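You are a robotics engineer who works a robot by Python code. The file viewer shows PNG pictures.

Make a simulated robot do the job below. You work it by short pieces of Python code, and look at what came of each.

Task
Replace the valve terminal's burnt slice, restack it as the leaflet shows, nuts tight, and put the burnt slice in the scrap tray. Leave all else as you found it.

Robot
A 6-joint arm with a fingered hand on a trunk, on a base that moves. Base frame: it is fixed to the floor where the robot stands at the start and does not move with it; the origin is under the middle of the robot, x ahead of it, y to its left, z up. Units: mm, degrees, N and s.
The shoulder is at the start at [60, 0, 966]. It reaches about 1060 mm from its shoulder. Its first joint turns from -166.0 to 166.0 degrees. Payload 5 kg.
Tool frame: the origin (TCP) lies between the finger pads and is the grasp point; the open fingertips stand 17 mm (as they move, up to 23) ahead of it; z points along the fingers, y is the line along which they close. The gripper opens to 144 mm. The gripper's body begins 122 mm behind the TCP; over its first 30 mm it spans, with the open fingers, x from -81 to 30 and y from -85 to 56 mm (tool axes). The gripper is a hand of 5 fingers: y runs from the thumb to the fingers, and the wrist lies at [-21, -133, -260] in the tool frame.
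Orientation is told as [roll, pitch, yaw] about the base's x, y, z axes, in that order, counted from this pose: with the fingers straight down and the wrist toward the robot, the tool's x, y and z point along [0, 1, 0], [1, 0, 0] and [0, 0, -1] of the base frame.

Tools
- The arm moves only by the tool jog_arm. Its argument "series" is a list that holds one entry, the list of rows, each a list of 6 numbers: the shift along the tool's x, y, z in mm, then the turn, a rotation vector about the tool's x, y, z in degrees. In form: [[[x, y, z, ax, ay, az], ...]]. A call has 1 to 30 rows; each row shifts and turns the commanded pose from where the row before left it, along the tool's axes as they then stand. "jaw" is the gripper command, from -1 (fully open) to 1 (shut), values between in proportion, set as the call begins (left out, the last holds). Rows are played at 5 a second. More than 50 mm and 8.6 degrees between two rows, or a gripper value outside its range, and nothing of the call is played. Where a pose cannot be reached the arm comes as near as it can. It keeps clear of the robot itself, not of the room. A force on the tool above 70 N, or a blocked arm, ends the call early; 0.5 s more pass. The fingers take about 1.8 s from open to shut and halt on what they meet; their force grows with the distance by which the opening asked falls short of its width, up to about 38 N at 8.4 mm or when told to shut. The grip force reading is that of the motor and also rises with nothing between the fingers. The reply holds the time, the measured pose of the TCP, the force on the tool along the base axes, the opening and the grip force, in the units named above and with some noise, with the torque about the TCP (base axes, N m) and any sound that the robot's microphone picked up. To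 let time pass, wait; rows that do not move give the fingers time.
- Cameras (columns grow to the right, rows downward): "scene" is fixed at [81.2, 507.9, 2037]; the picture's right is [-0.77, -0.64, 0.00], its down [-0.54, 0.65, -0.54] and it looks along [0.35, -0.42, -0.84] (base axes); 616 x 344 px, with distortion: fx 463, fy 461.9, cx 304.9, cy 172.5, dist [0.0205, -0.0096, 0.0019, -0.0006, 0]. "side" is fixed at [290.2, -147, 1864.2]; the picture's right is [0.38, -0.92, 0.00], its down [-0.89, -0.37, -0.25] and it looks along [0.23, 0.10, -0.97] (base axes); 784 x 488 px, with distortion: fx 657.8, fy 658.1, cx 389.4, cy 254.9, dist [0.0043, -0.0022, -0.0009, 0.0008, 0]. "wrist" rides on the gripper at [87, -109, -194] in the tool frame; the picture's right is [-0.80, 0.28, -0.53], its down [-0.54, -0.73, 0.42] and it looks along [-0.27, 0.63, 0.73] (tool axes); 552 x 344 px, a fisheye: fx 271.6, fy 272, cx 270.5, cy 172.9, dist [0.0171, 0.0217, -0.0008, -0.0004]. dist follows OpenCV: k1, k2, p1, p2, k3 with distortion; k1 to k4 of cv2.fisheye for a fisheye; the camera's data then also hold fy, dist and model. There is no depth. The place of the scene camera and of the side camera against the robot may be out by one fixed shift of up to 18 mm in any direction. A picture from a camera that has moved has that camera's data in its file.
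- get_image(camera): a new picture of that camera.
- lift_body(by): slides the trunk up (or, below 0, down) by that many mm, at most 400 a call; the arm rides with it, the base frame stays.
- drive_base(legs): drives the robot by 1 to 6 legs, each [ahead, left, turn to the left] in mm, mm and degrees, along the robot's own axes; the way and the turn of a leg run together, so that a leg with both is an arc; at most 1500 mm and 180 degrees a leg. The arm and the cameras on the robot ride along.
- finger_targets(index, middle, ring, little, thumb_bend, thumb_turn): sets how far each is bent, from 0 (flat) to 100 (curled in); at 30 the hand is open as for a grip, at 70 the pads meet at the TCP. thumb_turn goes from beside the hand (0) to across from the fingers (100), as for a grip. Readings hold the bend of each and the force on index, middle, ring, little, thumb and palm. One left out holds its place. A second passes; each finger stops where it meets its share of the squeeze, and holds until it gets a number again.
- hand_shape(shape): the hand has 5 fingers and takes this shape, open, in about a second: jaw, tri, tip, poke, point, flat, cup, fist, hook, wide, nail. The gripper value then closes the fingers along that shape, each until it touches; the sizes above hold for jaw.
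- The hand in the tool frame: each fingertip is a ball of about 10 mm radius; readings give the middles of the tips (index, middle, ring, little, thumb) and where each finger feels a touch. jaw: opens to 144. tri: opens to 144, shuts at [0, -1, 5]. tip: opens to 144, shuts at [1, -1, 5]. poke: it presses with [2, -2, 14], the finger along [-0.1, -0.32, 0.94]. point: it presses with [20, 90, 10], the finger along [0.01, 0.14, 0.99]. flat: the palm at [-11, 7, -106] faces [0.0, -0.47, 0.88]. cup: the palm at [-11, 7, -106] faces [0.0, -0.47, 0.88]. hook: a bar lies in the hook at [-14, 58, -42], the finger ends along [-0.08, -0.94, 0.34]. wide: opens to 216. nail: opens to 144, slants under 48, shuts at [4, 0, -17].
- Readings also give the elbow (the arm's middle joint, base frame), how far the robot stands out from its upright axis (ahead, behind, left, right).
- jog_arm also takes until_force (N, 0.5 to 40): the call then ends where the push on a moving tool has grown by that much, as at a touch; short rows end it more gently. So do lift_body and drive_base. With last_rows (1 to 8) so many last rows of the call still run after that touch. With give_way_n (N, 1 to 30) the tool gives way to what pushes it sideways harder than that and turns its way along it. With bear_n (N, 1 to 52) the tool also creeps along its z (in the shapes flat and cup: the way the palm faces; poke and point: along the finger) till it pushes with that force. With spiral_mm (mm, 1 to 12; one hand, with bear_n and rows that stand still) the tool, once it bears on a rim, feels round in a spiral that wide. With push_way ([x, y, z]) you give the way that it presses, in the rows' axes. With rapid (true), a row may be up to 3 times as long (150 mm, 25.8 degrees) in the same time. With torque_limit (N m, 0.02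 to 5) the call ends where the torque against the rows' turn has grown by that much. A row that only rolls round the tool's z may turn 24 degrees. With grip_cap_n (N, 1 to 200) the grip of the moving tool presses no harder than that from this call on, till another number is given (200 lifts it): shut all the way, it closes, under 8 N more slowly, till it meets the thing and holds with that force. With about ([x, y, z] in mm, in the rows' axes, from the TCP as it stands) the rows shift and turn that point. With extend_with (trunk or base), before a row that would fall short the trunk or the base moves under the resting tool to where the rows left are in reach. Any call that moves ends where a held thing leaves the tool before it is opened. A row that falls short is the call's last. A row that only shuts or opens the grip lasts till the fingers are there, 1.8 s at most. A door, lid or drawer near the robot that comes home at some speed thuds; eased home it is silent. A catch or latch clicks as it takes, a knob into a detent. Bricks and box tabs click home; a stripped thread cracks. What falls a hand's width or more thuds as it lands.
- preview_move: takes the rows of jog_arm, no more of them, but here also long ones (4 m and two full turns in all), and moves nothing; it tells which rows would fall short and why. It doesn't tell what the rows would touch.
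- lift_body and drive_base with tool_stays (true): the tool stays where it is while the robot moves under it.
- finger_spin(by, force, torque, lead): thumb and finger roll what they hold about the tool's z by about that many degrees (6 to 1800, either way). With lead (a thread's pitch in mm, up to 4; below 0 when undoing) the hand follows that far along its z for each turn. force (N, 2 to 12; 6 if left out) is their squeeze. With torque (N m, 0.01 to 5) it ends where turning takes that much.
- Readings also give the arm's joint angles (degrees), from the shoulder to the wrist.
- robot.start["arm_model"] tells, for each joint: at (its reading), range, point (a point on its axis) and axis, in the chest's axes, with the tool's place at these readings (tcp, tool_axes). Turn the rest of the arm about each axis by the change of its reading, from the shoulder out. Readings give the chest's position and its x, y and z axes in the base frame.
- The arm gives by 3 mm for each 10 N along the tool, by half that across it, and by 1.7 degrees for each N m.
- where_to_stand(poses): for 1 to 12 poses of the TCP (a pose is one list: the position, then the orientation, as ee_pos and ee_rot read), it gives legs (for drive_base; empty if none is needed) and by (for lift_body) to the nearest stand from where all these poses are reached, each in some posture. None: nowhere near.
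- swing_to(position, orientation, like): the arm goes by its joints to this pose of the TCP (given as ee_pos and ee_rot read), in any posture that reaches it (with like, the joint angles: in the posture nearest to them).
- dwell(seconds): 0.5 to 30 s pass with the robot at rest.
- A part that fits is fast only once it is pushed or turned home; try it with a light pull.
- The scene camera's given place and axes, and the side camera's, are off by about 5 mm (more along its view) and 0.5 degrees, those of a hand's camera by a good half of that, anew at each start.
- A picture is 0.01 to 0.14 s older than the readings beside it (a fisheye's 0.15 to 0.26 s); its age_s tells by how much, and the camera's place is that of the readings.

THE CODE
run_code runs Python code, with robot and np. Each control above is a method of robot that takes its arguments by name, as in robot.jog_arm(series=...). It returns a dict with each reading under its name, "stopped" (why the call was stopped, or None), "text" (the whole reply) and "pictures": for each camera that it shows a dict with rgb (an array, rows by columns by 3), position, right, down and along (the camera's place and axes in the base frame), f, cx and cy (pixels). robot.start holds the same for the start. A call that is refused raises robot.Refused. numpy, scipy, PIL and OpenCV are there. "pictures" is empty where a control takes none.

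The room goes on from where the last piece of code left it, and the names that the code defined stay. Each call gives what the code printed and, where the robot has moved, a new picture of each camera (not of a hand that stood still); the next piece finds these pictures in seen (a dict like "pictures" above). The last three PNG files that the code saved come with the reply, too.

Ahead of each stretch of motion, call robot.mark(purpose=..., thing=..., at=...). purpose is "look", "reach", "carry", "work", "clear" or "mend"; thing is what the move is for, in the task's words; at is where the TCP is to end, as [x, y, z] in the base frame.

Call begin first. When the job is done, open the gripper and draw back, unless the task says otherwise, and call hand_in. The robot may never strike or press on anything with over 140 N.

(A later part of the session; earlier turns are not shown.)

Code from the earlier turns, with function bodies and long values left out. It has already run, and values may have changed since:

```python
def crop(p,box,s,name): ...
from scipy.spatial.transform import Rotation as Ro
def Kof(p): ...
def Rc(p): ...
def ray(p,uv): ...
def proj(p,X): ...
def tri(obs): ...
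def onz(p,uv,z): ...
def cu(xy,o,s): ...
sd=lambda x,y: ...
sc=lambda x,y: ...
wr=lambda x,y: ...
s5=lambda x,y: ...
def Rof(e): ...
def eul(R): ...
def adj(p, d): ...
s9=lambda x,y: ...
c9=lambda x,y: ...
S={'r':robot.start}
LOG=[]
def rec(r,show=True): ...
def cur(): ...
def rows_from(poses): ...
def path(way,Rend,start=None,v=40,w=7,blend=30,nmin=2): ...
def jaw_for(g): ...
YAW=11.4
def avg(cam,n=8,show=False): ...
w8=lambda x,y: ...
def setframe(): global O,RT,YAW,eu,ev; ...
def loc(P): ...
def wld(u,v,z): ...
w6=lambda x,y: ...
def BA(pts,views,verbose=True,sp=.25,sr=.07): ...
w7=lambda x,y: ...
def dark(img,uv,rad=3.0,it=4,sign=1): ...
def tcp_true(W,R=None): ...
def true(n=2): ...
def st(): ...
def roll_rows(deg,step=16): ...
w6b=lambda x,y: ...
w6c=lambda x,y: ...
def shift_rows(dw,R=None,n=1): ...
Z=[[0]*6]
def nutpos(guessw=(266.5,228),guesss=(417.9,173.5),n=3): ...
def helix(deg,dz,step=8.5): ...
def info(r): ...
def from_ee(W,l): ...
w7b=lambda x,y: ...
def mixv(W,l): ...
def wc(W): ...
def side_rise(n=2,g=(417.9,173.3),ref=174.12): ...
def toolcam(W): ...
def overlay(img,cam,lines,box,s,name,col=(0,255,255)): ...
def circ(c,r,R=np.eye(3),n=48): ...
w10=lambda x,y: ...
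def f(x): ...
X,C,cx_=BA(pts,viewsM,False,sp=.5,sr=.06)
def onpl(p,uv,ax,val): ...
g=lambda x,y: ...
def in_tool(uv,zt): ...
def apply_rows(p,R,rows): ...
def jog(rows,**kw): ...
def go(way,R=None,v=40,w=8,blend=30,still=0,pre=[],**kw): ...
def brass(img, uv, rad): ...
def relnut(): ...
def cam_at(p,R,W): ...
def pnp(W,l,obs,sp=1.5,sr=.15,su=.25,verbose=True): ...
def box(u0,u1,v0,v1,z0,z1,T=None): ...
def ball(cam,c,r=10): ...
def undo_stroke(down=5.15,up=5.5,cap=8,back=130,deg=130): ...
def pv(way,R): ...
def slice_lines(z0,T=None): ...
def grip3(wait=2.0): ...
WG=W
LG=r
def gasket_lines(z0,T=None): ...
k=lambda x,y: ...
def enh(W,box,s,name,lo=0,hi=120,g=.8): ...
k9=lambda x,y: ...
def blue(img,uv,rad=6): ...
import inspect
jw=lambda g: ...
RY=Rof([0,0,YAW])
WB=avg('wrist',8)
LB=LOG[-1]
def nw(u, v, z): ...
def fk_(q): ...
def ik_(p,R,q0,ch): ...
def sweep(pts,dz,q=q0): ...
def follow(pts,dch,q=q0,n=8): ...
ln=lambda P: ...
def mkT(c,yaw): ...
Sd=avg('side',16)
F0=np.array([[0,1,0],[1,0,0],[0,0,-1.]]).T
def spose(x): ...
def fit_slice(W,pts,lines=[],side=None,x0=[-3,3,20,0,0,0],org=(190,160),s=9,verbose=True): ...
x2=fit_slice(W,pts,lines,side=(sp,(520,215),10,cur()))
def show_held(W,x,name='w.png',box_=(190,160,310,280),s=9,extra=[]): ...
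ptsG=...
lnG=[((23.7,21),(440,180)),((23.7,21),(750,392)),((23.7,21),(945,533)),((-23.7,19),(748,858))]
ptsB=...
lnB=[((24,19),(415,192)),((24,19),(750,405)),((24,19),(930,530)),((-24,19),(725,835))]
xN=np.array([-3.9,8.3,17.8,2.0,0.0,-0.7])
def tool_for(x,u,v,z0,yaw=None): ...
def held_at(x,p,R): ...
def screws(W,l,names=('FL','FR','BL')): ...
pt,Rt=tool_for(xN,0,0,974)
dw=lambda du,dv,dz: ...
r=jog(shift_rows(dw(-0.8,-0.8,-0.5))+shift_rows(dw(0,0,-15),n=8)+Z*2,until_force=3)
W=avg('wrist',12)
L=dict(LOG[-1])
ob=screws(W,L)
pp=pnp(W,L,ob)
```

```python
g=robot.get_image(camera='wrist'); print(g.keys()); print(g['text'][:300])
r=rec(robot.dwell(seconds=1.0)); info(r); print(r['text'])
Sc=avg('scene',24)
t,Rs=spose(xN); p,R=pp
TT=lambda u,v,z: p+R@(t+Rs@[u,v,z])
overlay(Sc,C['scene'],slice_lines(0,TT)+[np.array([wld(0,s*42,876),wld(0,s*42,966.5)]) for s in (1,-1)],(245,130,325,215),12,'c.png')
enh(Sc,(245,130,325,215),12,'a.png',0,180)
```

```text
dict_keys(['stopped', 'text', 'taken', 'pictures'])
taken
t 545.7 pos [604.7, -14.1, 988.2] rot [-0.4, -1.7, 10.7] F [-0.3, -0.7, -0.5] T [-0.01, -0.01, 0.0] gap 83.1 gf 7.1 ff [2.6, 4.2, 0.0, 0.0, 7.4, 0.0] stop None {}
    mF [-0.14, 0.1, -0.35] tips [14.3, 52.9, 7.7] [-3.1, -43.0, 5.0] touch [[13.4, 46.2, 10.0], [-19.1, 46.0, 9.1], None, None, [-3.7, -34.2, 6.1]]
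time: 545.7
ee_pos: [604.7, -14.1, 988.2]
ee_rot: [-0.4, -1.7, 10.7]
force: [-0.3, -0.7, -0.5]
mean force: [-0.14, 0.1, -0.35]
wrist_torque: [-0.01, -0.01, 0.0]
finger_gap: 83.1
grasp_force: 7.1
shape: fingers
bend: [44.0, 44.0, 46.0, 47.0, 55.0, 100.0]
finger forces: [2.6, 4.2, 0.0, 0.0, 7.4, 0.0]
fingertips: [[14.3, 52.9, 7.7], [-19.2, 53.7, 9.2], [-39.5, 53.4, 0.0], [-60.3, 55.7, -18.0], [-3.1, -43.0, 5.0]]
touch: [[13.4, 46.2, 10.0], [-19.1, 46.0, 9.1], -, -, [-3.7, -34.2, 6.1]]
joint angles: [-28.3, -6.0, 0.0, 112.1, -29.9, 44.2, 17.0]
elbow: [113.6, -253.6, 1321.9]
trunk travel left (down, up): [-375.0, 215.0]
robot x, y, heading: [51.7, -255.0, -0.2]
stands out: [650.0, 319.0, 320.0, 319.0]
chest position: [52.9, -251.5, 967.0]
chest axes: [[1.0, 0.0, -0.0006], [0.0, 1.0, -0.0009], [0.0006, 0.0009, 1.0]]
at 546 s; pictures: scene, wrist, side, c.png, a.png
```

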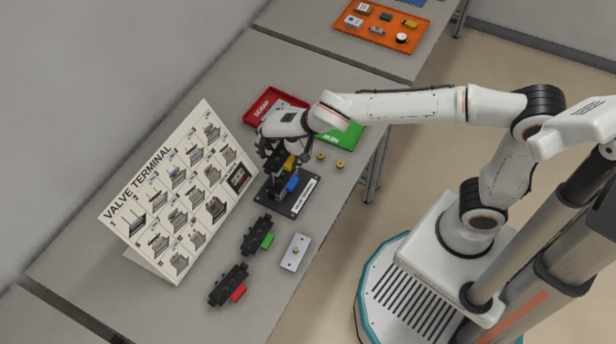

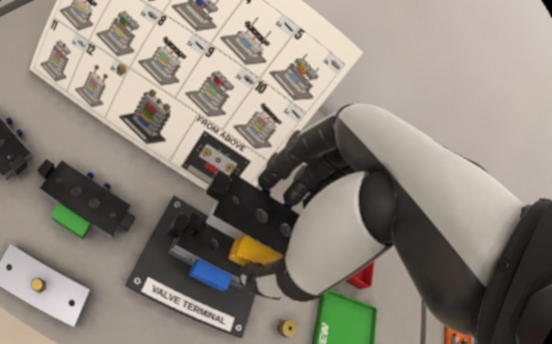

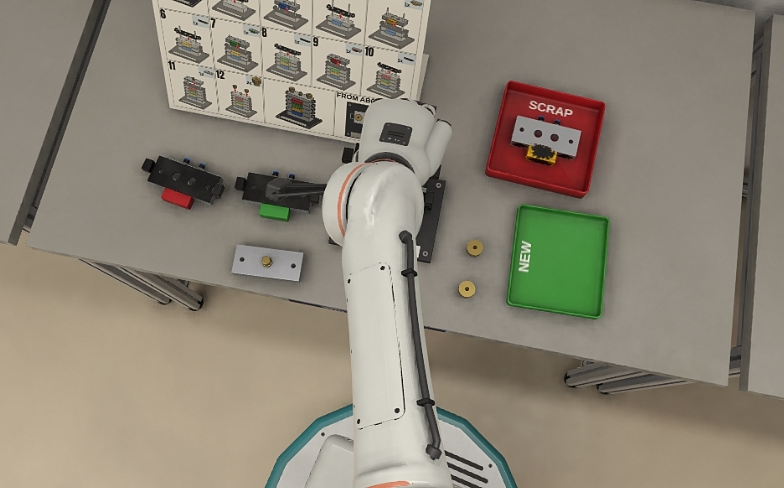

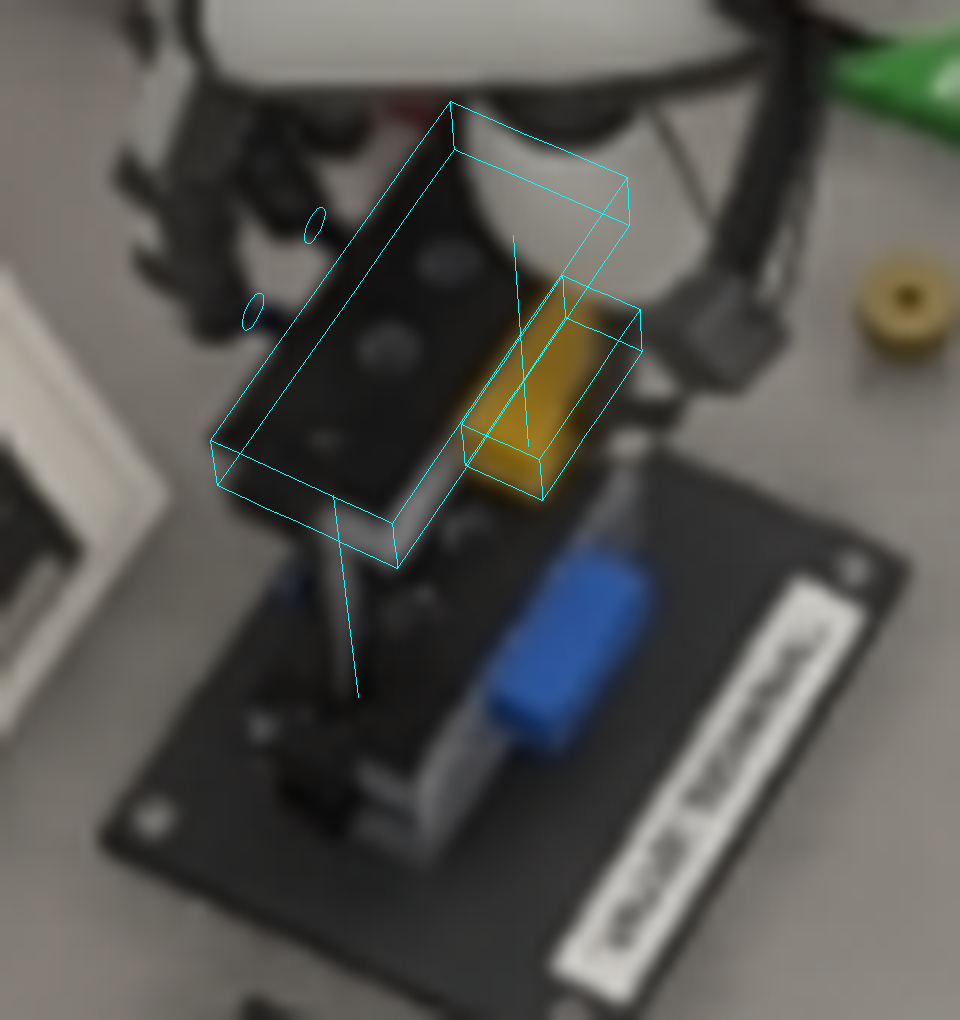

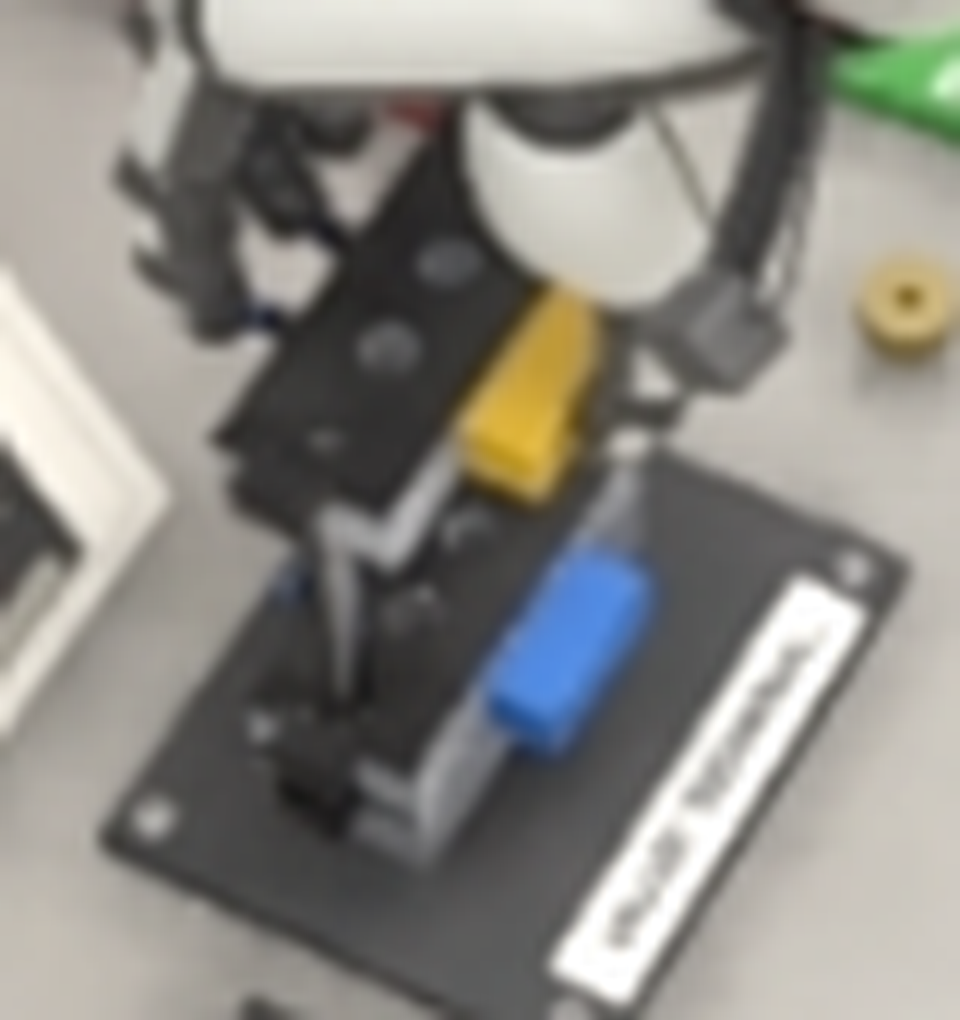

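```python
xN=np.array([-4.7,10.1,21.3,2.0,0.0,-0.7])
print(held_at(xN,*pp))
S['cmd']=cur()
r=jog(shift_rows(dw(-1.5,1.6,0.3))+Z+shift_rows(dw(0,0,-9),n=6)+Z*2,until_force=3); info(r)
W=avg('wrist',12); L=dict(LOG[-1]); ob=screws(W,L); pp=pnp(W,L,ob); print(held_at(xN,*pp))
show_held(W,x2)
```

```text
(array([  1.39,  -1.22, 966.9 ]), array([-0.42,  0.3 , -0.04]), [array([  1.43,  40.78, 966.59]), array([  1.36, -43.22, 967.21])])
t 547.9 pos [602.8, -12.0, 979.0] rot [-0.4, -1.7, 10.7] F [0.4, 1.0, -1.6] T [0.03, 0.0, -0.01] gap 83.0 gf 6.9 ff [2.7, 4.2, 0.1, 0.1, 7.2, 0.0] stop None {}
    mF [-0.04, -0.21, -1.37] tips [14.3, 52.9, 7.7] [-3.1, -43.0, 5.0] touch [[13.4, 45.2, 9.5], [-19.3, 45.8, 8.7], None, None, [-3.0, -33.8, 6.1]]
pnp corr [-0.21 -1.12  0.08 -0.04 -0.01 -0.01] res [-0.24  0.08  0.05 -0.15  0.23  0.1 ]
(array([  0.02,   0.31, 958.13]), array([-0.45,  0.3 , -0.01]), [array([  0.03,  42.31, 957.8 ]), array([  0.02, -41.68, 958.46])])
at 548 s; pictures: scene, wrist, side, w.png
```

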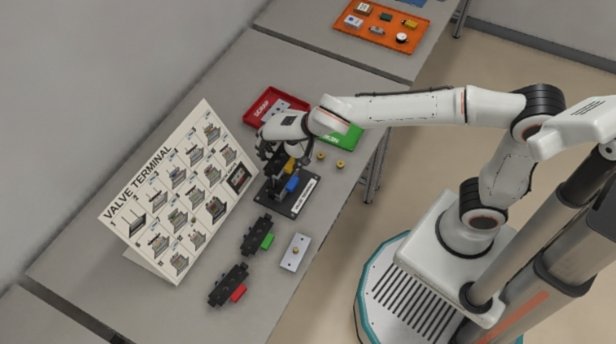

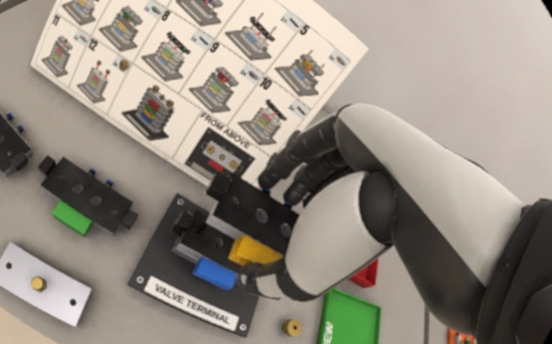

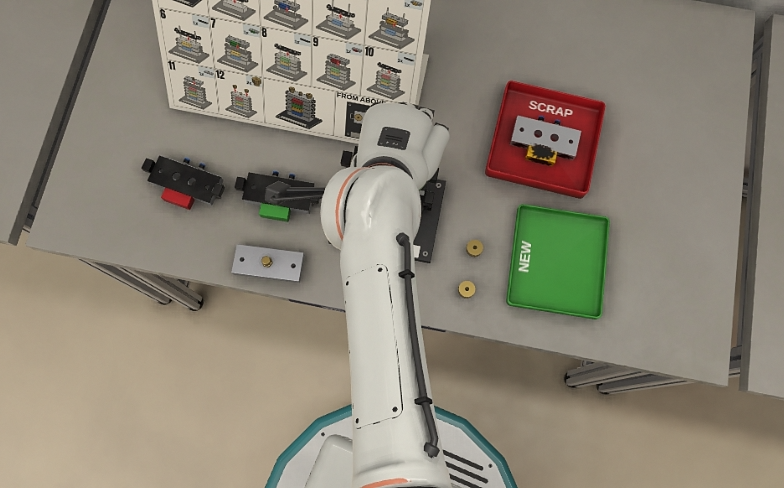

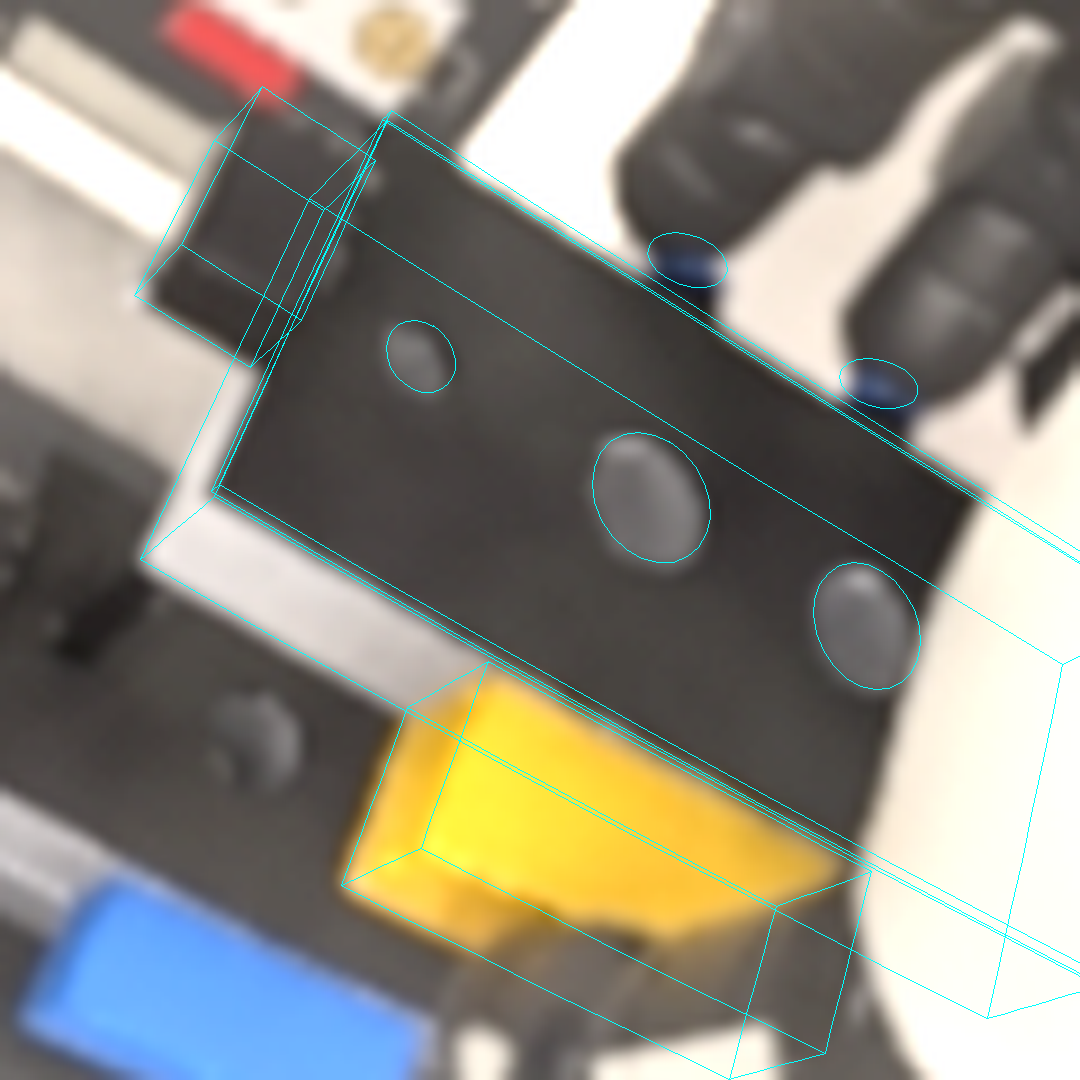

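```python
r=jog(shift_rows(dw(0,-0.2,-17),n=7)+Z*2,until_force=5); info(r)
W=avg('wrist',12); L=dict(LOG[-1]); ob=screws(W,L); pp=pnp(W,L,ob); print(held_at(xN,*pp))
show_held(W,x2)
```

```text
t 550.6 pos [603.1, -13.0, 961.4] rot [-0.4, -1.7, 10.7] F [0.1, 2.5, -2.7] T [0.02, 0.05, 0.05] gap 83.0 gf 7.7 ff [3.0, 4.3, 0.0, 0.0, 7.0, 0.0] stop None {}
    mF [-0.14, 0.93, -1.92] tips [14.5, 53.8, 8.0] [-2.4, -43.4, 5.3] touch [[13.4, 45.1, 9.8], [-19.1, 46.0, 8.3], None, None, [-1.8, -34.1, 5.8]]
pnp corr [-0.19 -0.69 -0.24  0.02 -0.02 -0.09] res [-0.04  0.03 -0.1   0.01  0.15 -0.01]
(array([  0.22,  -0.3 , 940.21]), array([-0.39,  0.28, -0.08]), [array([  0.28,  41.7 , 939.92]), array([  0.16, -42.3 , 940.5 ])])
at 551 s; pictures: scene, wrist, side, w.png
```

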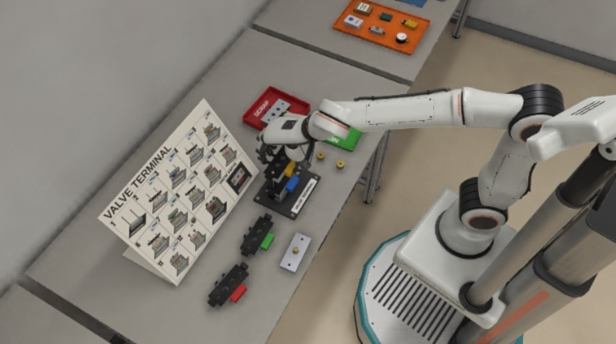

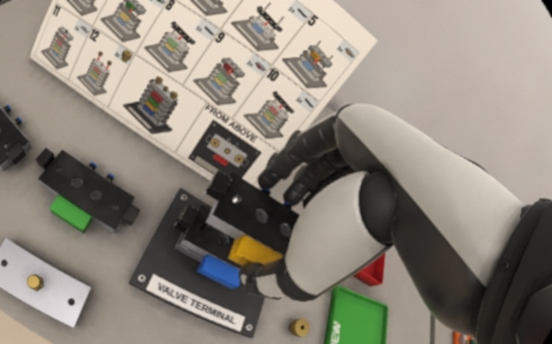

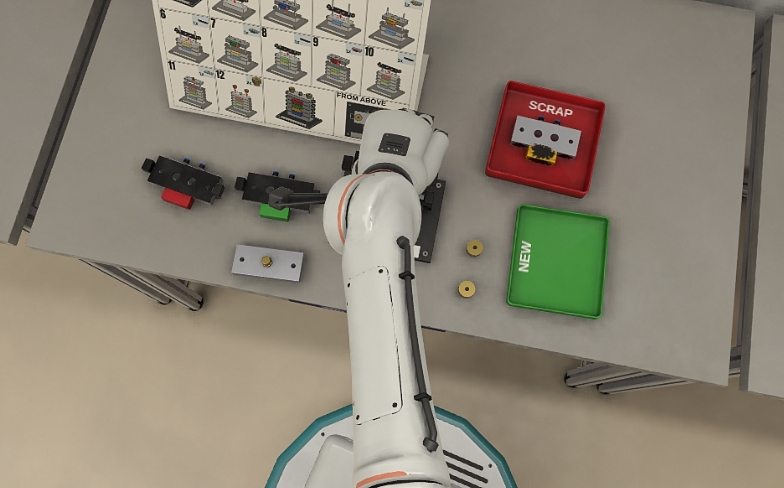

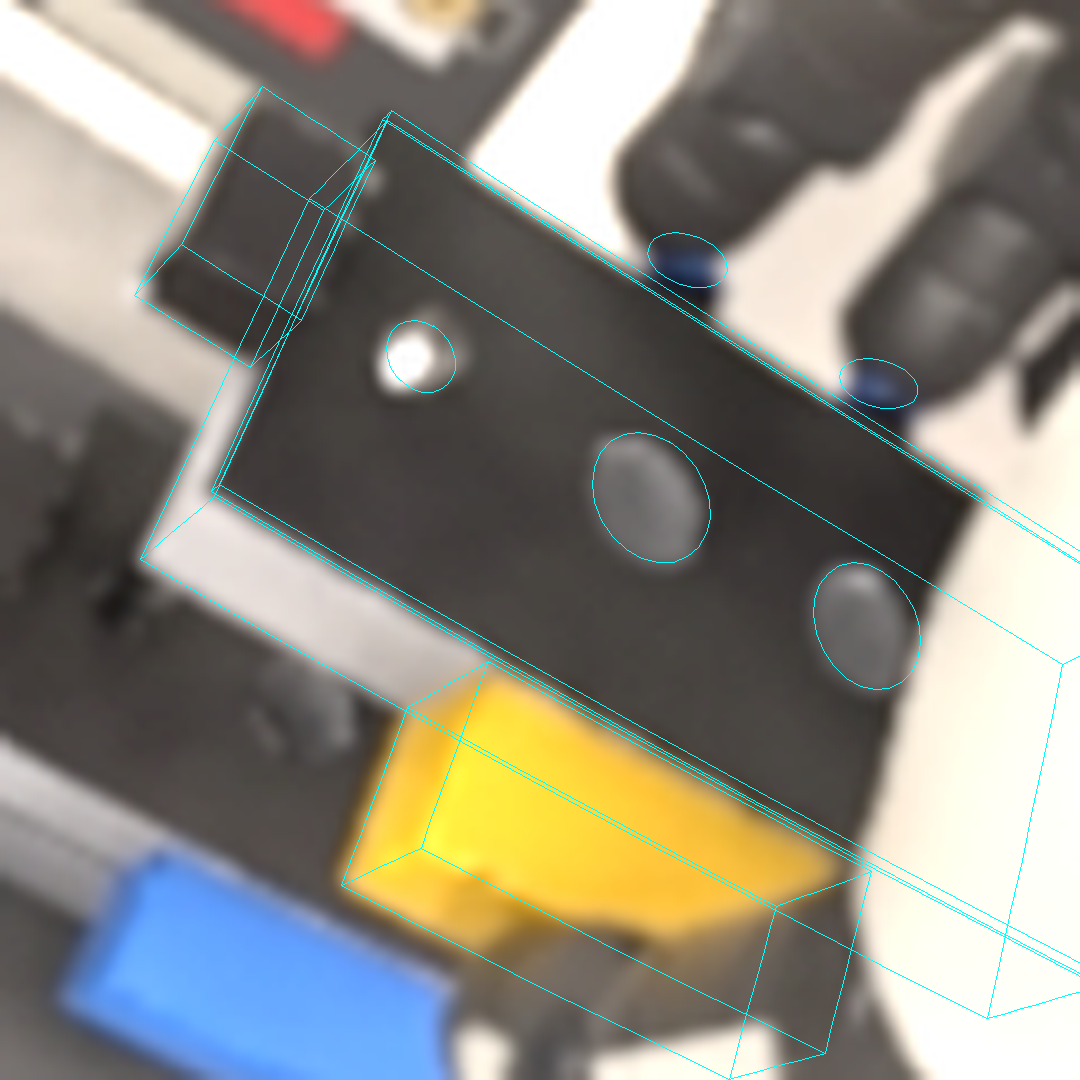

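```python
r=jog(shift_rows(dw(0,0.4,-4))+shift_rows(dw(0,0,-55),n=11)+shift_rows(dw(0,0,-10),n=5),until_force=5); info(r)
W=avg('wrist',12); L=dict(LOG[-1]); ob=screws(W,L,('FL','BL')); pp=pnp(W,L,ob); print(held_at(xN,*pp))
show_held(W,x2)
```

```text
t 554.7 pos [603.2, -12.2, 897.3] rot [-0.4, -1.8, 10.8] F [-1.6, 2.2, 0.7] T [0.01, -0.02, 0.03] gap 78.8 gf 6.2 ff [2.1, 3.3, 0.1, 0.0, 6.7, 0.1] stop stopped in row 17: the force on the tool changed by as much as was asked; the commanded pose now lies on the row's line, as far along as the tool got {}
    mF None tips [14.0, 52.4, 7.9] [-3.2, -40.4, 4.7] touch [[12.4, 46.0, 10.5], [-19.0, 46.1, 9.1], None, None, [-2.7, -33.7, 4.9]]
pnp corr [ 0.05 -1.54  0.22 -0.01 -0.02 -0.2 ] res [-0.22 -0.09  0.31  0.16]
(array([  0.58,  -0.43, 876.59]), array([-0.42,  0.19, -0.1 ]), [array([  0.65,  41.56, 876.28]), array([  0.51, -42.43, 876.9 ])])
at 555 s; pictures: scene, wrist, side, w.png
```

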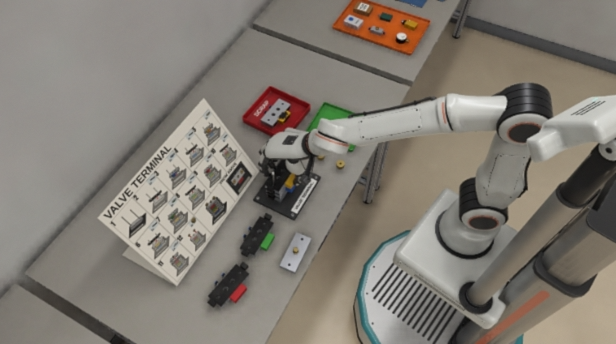

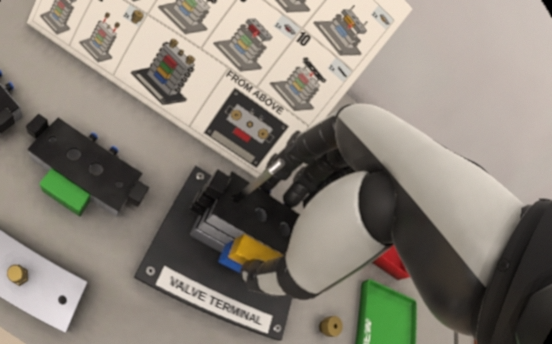

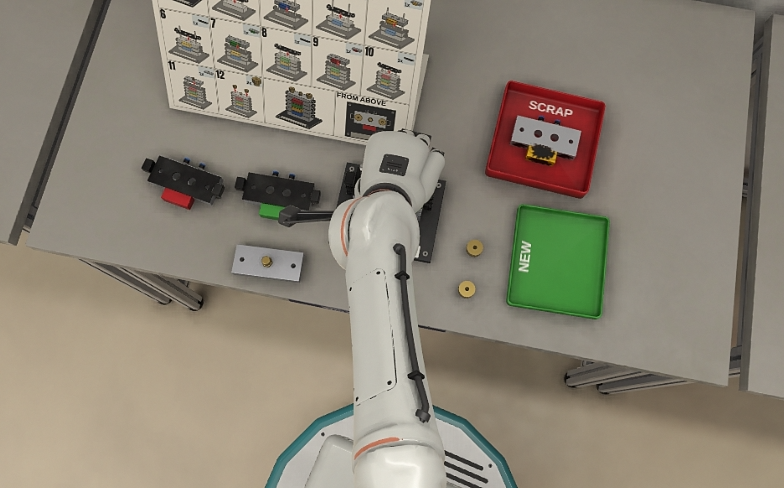

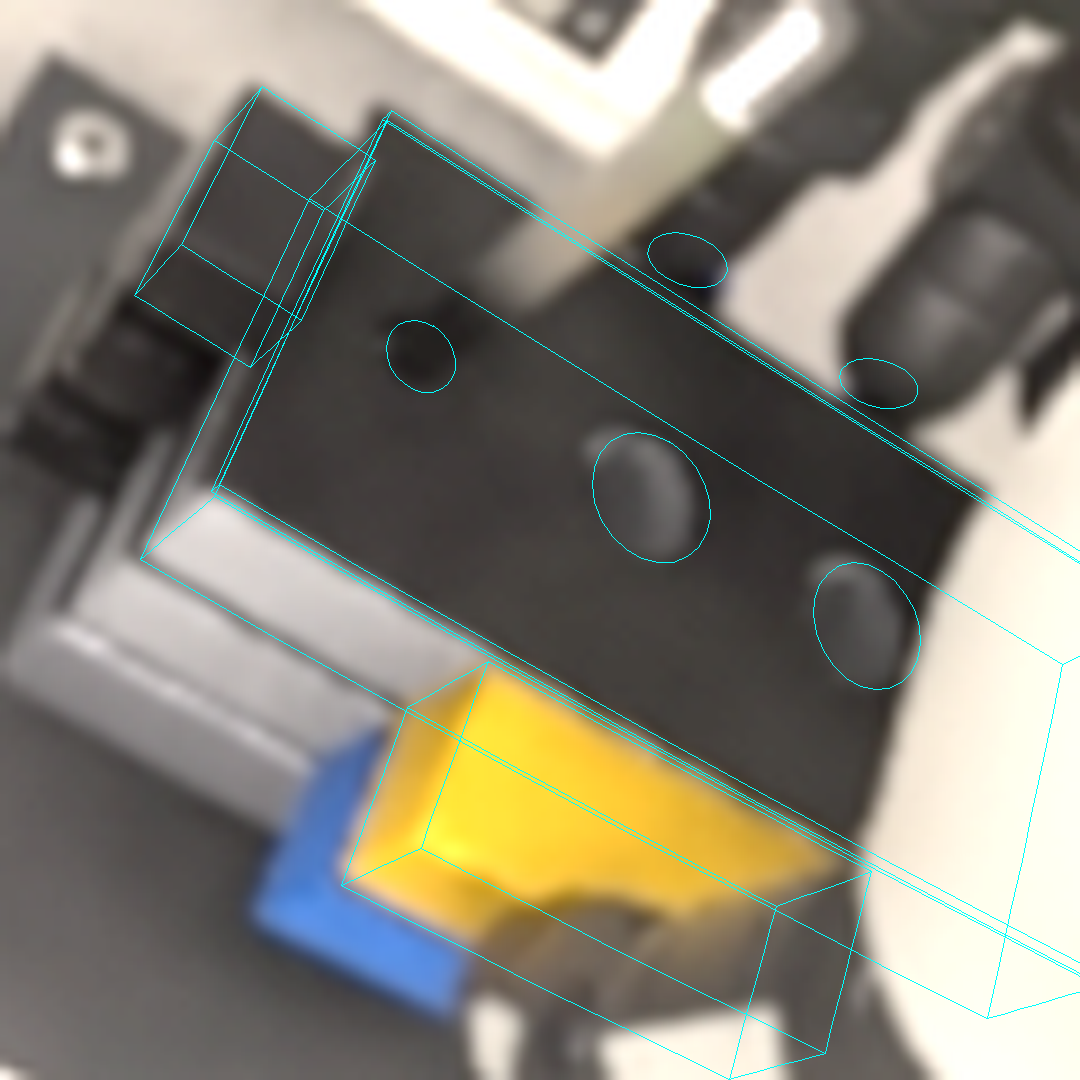

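```python
robot.mark(purpose='clear',thing='new slice',at=list(map(float,wld(-8,4,1000))))
r=rec(robot.finger_targets(index=38,middle=38,thumb_bend=42)); info(r); S['cmd']=cur(); print(r['fingertips'])
enh(Sd,(135,140,335,230),6,'s.png',0,170,.8)
W=avg('wrist',16); L=dict(LOG[-1]); ob=screws(W,L,('FL','BL')); pp=pnp(W,L,ob); cw=cam_at(*pp,W)
enh(W,(10,100,160,230),7,'w.png',0,170,.8)
enh(W,(170,140,310,290),7,'a.png',0,170,.8)
```

```text
t 555.9 pos [604.8, -14.0, 897.4] rot [-0.4, -1.7, 10.7] F [0.0, -0.3, -0.7] T [0.02, 0.0, 0.01] gap 115.2 gf 0.0 ff [0.0, 0.1, 0.1, 0.1, 0.0, 0.1] stop None {}
    mF [-0.16, 0.29, -0.2] tips [9.2, 67.8, 6.0] [-6.8, -60.2, 4.0] touch None
[[9.2, 67.8, 6.0], [-15.7, 68.2, 7.6], [-39.5, 53.4, 0.0], [-60.3, 55.7, -18.0], [-6.8, -60.2, 4.0]]
pnp corr [-1.09 -0.53 -0.92 -0.02  0.01 -0.17] res [-0.2  -0.11  0.22  0.19]
at 556 s; pictures: scene, wrist, side, s.png, w.png, a.png
```

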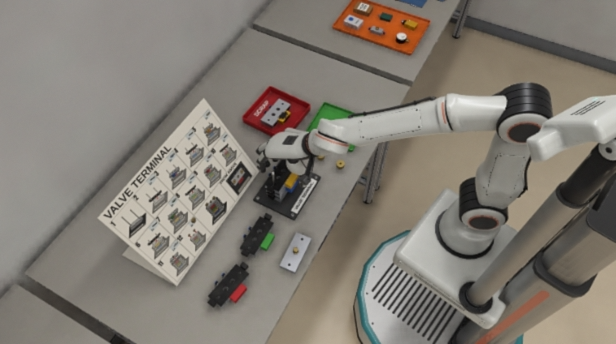

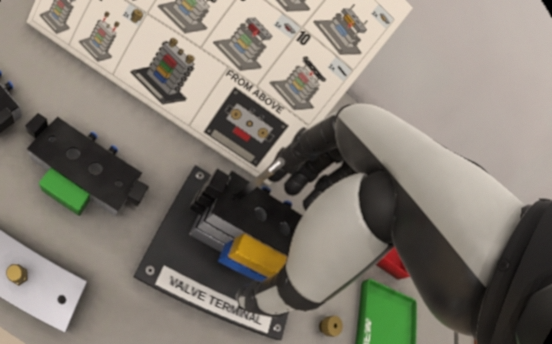

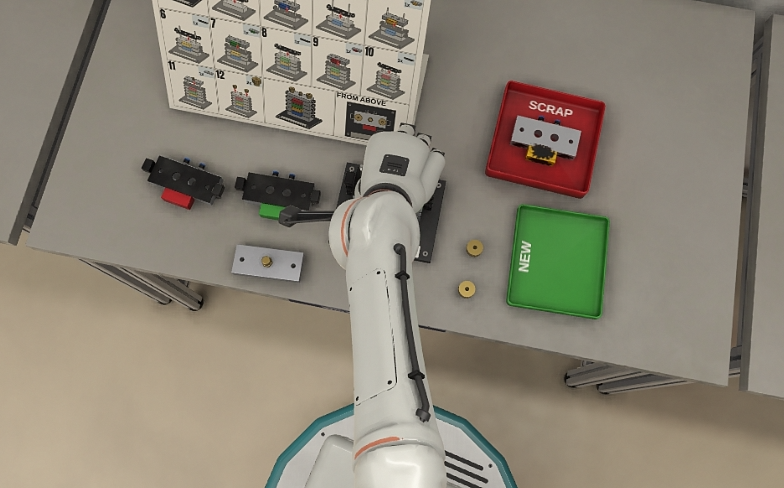

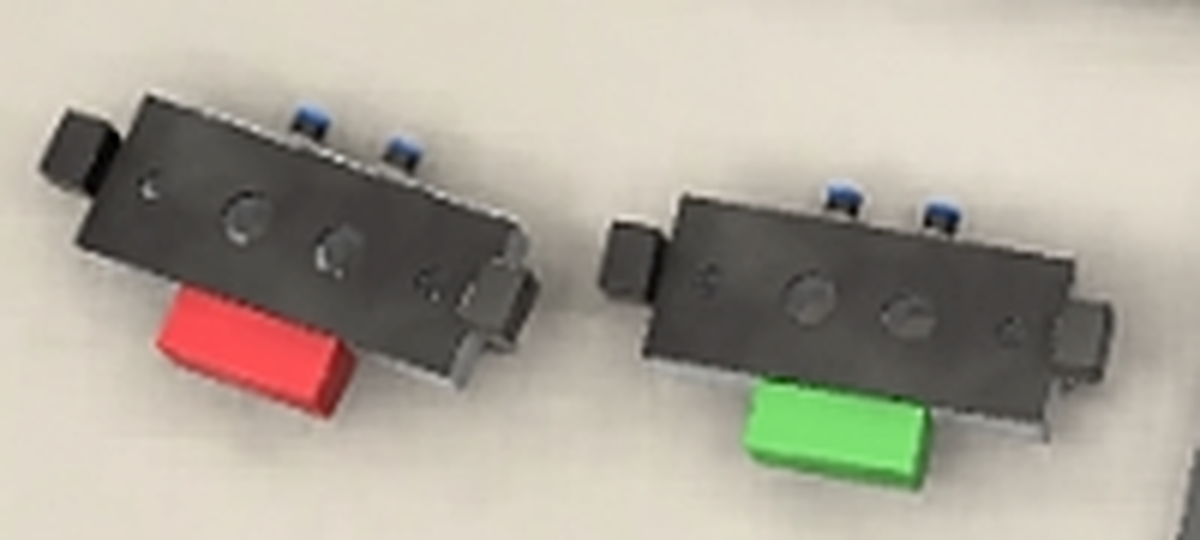

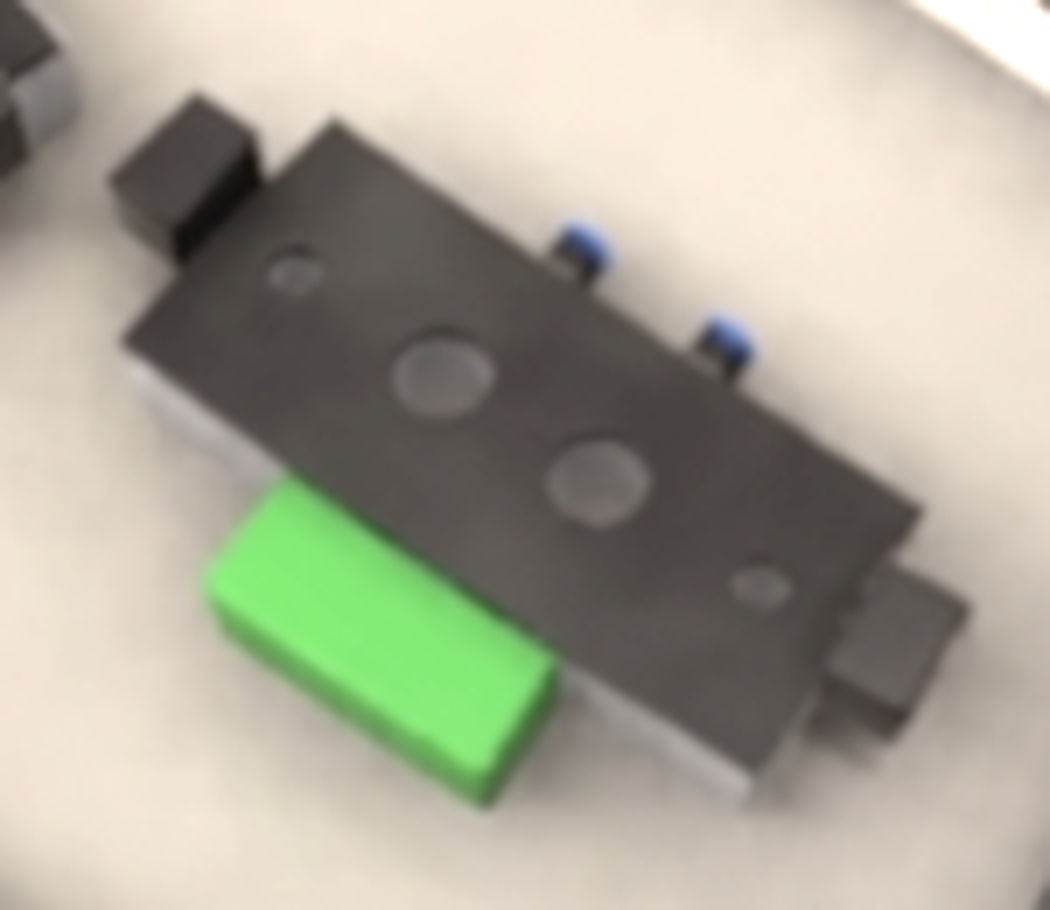

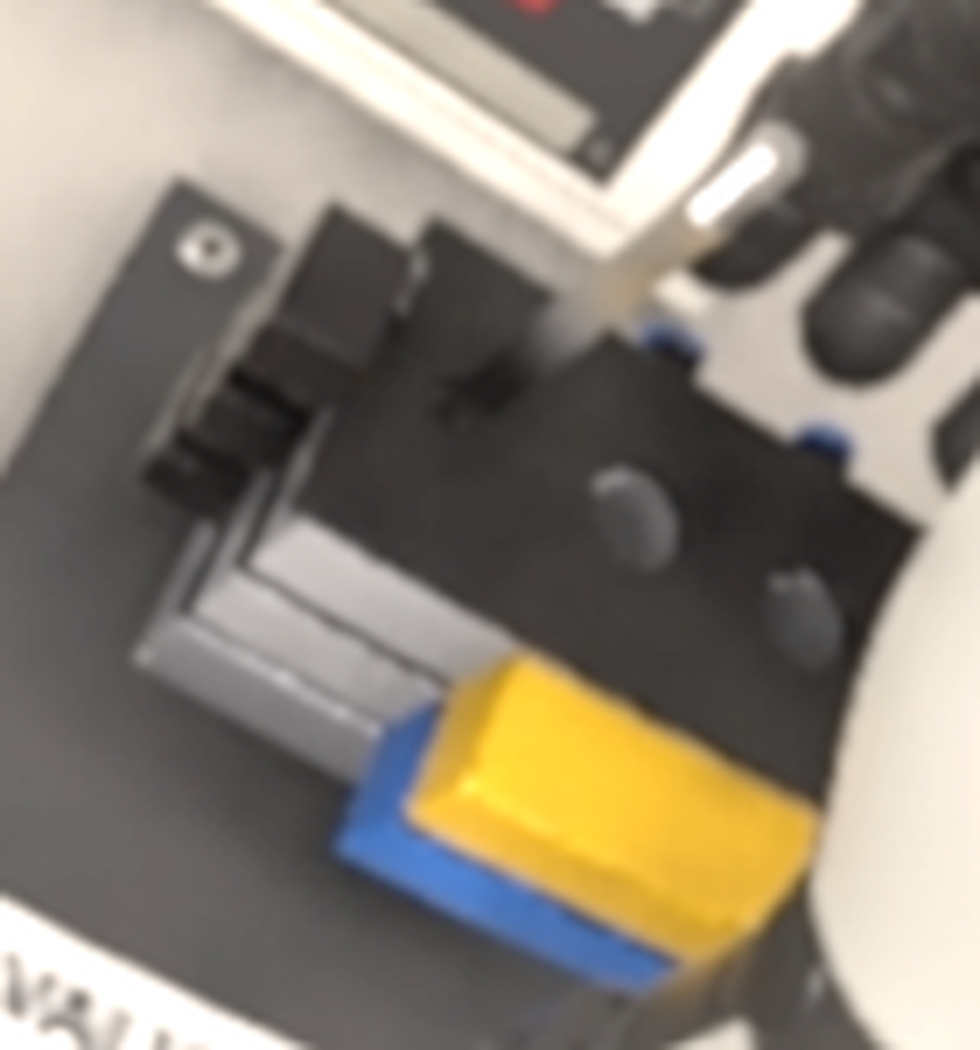

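```python
wp=[(335,117),(924,511),(750,775),(122,342),(296,270),(443,373),(598,480),(761,586)]
spx=[(683,193),(1076,260),(1045,425),(643,355),(708,279),(810,297),(908,316),(1012,332)]
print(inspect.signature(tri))
A=np.array([loc(onz(cw,cu(a,(10,100),7),844)) for a in wp]); B=np.array([loc(onz(C['side'],cu(a,(135,140),6),844)) for a in spx])
print(A);print(B)
M=np.array([[23.7,55],[23.7,-55],[-23.7,-55],[-23.7,55],[0,42],[0,14],[0,-14],[0,-42]])
def rigid(A,M):
    a=A[:,:2]-A[:,:2].mean(0); m=M-M.mean(0); z=(a[:,0]+1j*a[:,1])@np.conj(m[:,0]+1j*m[:,1])/ (m**2).sum()
    c=(A[:,0]+1j*A[:,1]).mean()-z*(M[:,0]+1j*M[:,1]).mean()
    return np.array([c.real,c.imag]),np.degrees(np.angle(z)),abs(z)
print(rigid(A,M),rigid(B,M))
rp=[(148,92),(512,220),(452,378),(76,243),(152,184),(246,217),(339,249),(430,283)]
Br=np.array([loc(onz(C['side'],cu(a,(135,140),6),844)) for a in rp]); print(rigid(Br,M))
```

```text
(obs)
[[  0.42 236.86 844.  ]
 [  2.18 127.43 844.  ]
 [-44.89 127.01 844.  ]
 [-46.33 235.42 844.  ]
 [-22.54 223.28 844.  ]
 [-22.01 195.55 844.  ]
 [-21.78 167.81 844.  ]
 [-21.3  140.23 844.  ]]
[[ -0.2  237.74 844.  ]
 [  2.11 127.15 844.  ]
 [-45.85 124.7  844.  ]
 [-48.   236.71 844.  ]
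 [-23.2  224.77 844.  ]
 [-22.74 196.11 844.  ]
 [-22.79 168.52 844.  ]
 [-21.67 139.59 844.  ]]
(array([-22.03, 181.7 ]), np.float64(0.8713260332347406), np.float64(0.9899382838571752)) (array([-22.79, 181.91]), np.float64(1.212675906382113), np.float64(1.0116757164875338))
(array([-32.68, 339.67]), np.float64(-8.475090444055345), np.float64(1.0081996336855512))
at 556 s; pictures: none, as the robot has not moved
```

```python
TG=mkT(wld(-22.3,181.8,0),YAW+1.0); RGn=Rof([0,0,YAW+1.0])
robot.mark(purpose='reach',thing='green slice with its gasket',at=list(map(float,TG(-5,3,842.5))))
p0=cur()[0]
r=go([[p0[0],p0[1],950],TG(-5,3,950),TG(-5,3,872)],RGn,v=26,blend=[25,50],still=3); info(r)
W=avg('wrist',16); cw=wc(W)
W2=dict(W); W2['rgb']=(np.clip(W['rgb']/150.,0,1)**.8*255).astype(np.uint8)
overlay(W2,cw,slice_lines(823,TG)+gasket_lines(842,TG),(180,170,300,290),9,'w.png')
enh(W,(180,170,300,290),9,'a.png',0,170,.8)
```

```text
t 559.4 pos [549.7, 160.2, 870.9] rot [0.1, 0.0, 12.2] F [-0.7, -0.1, 0.0] T [-0.03, -0.02, 0.01] gap 114.3 gf 0.1 ff [0.1, 0.0, 0.0, 0.0, 0.0, 0.0] stop None {}
    mF [0.07, 0.3, -0.45] tips [9.7, 67.7, 5.5] [-6.8, -60.2, 4.0] touch None
at 559 s; pictures: scene, wrist, side, w.png, a.png
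```

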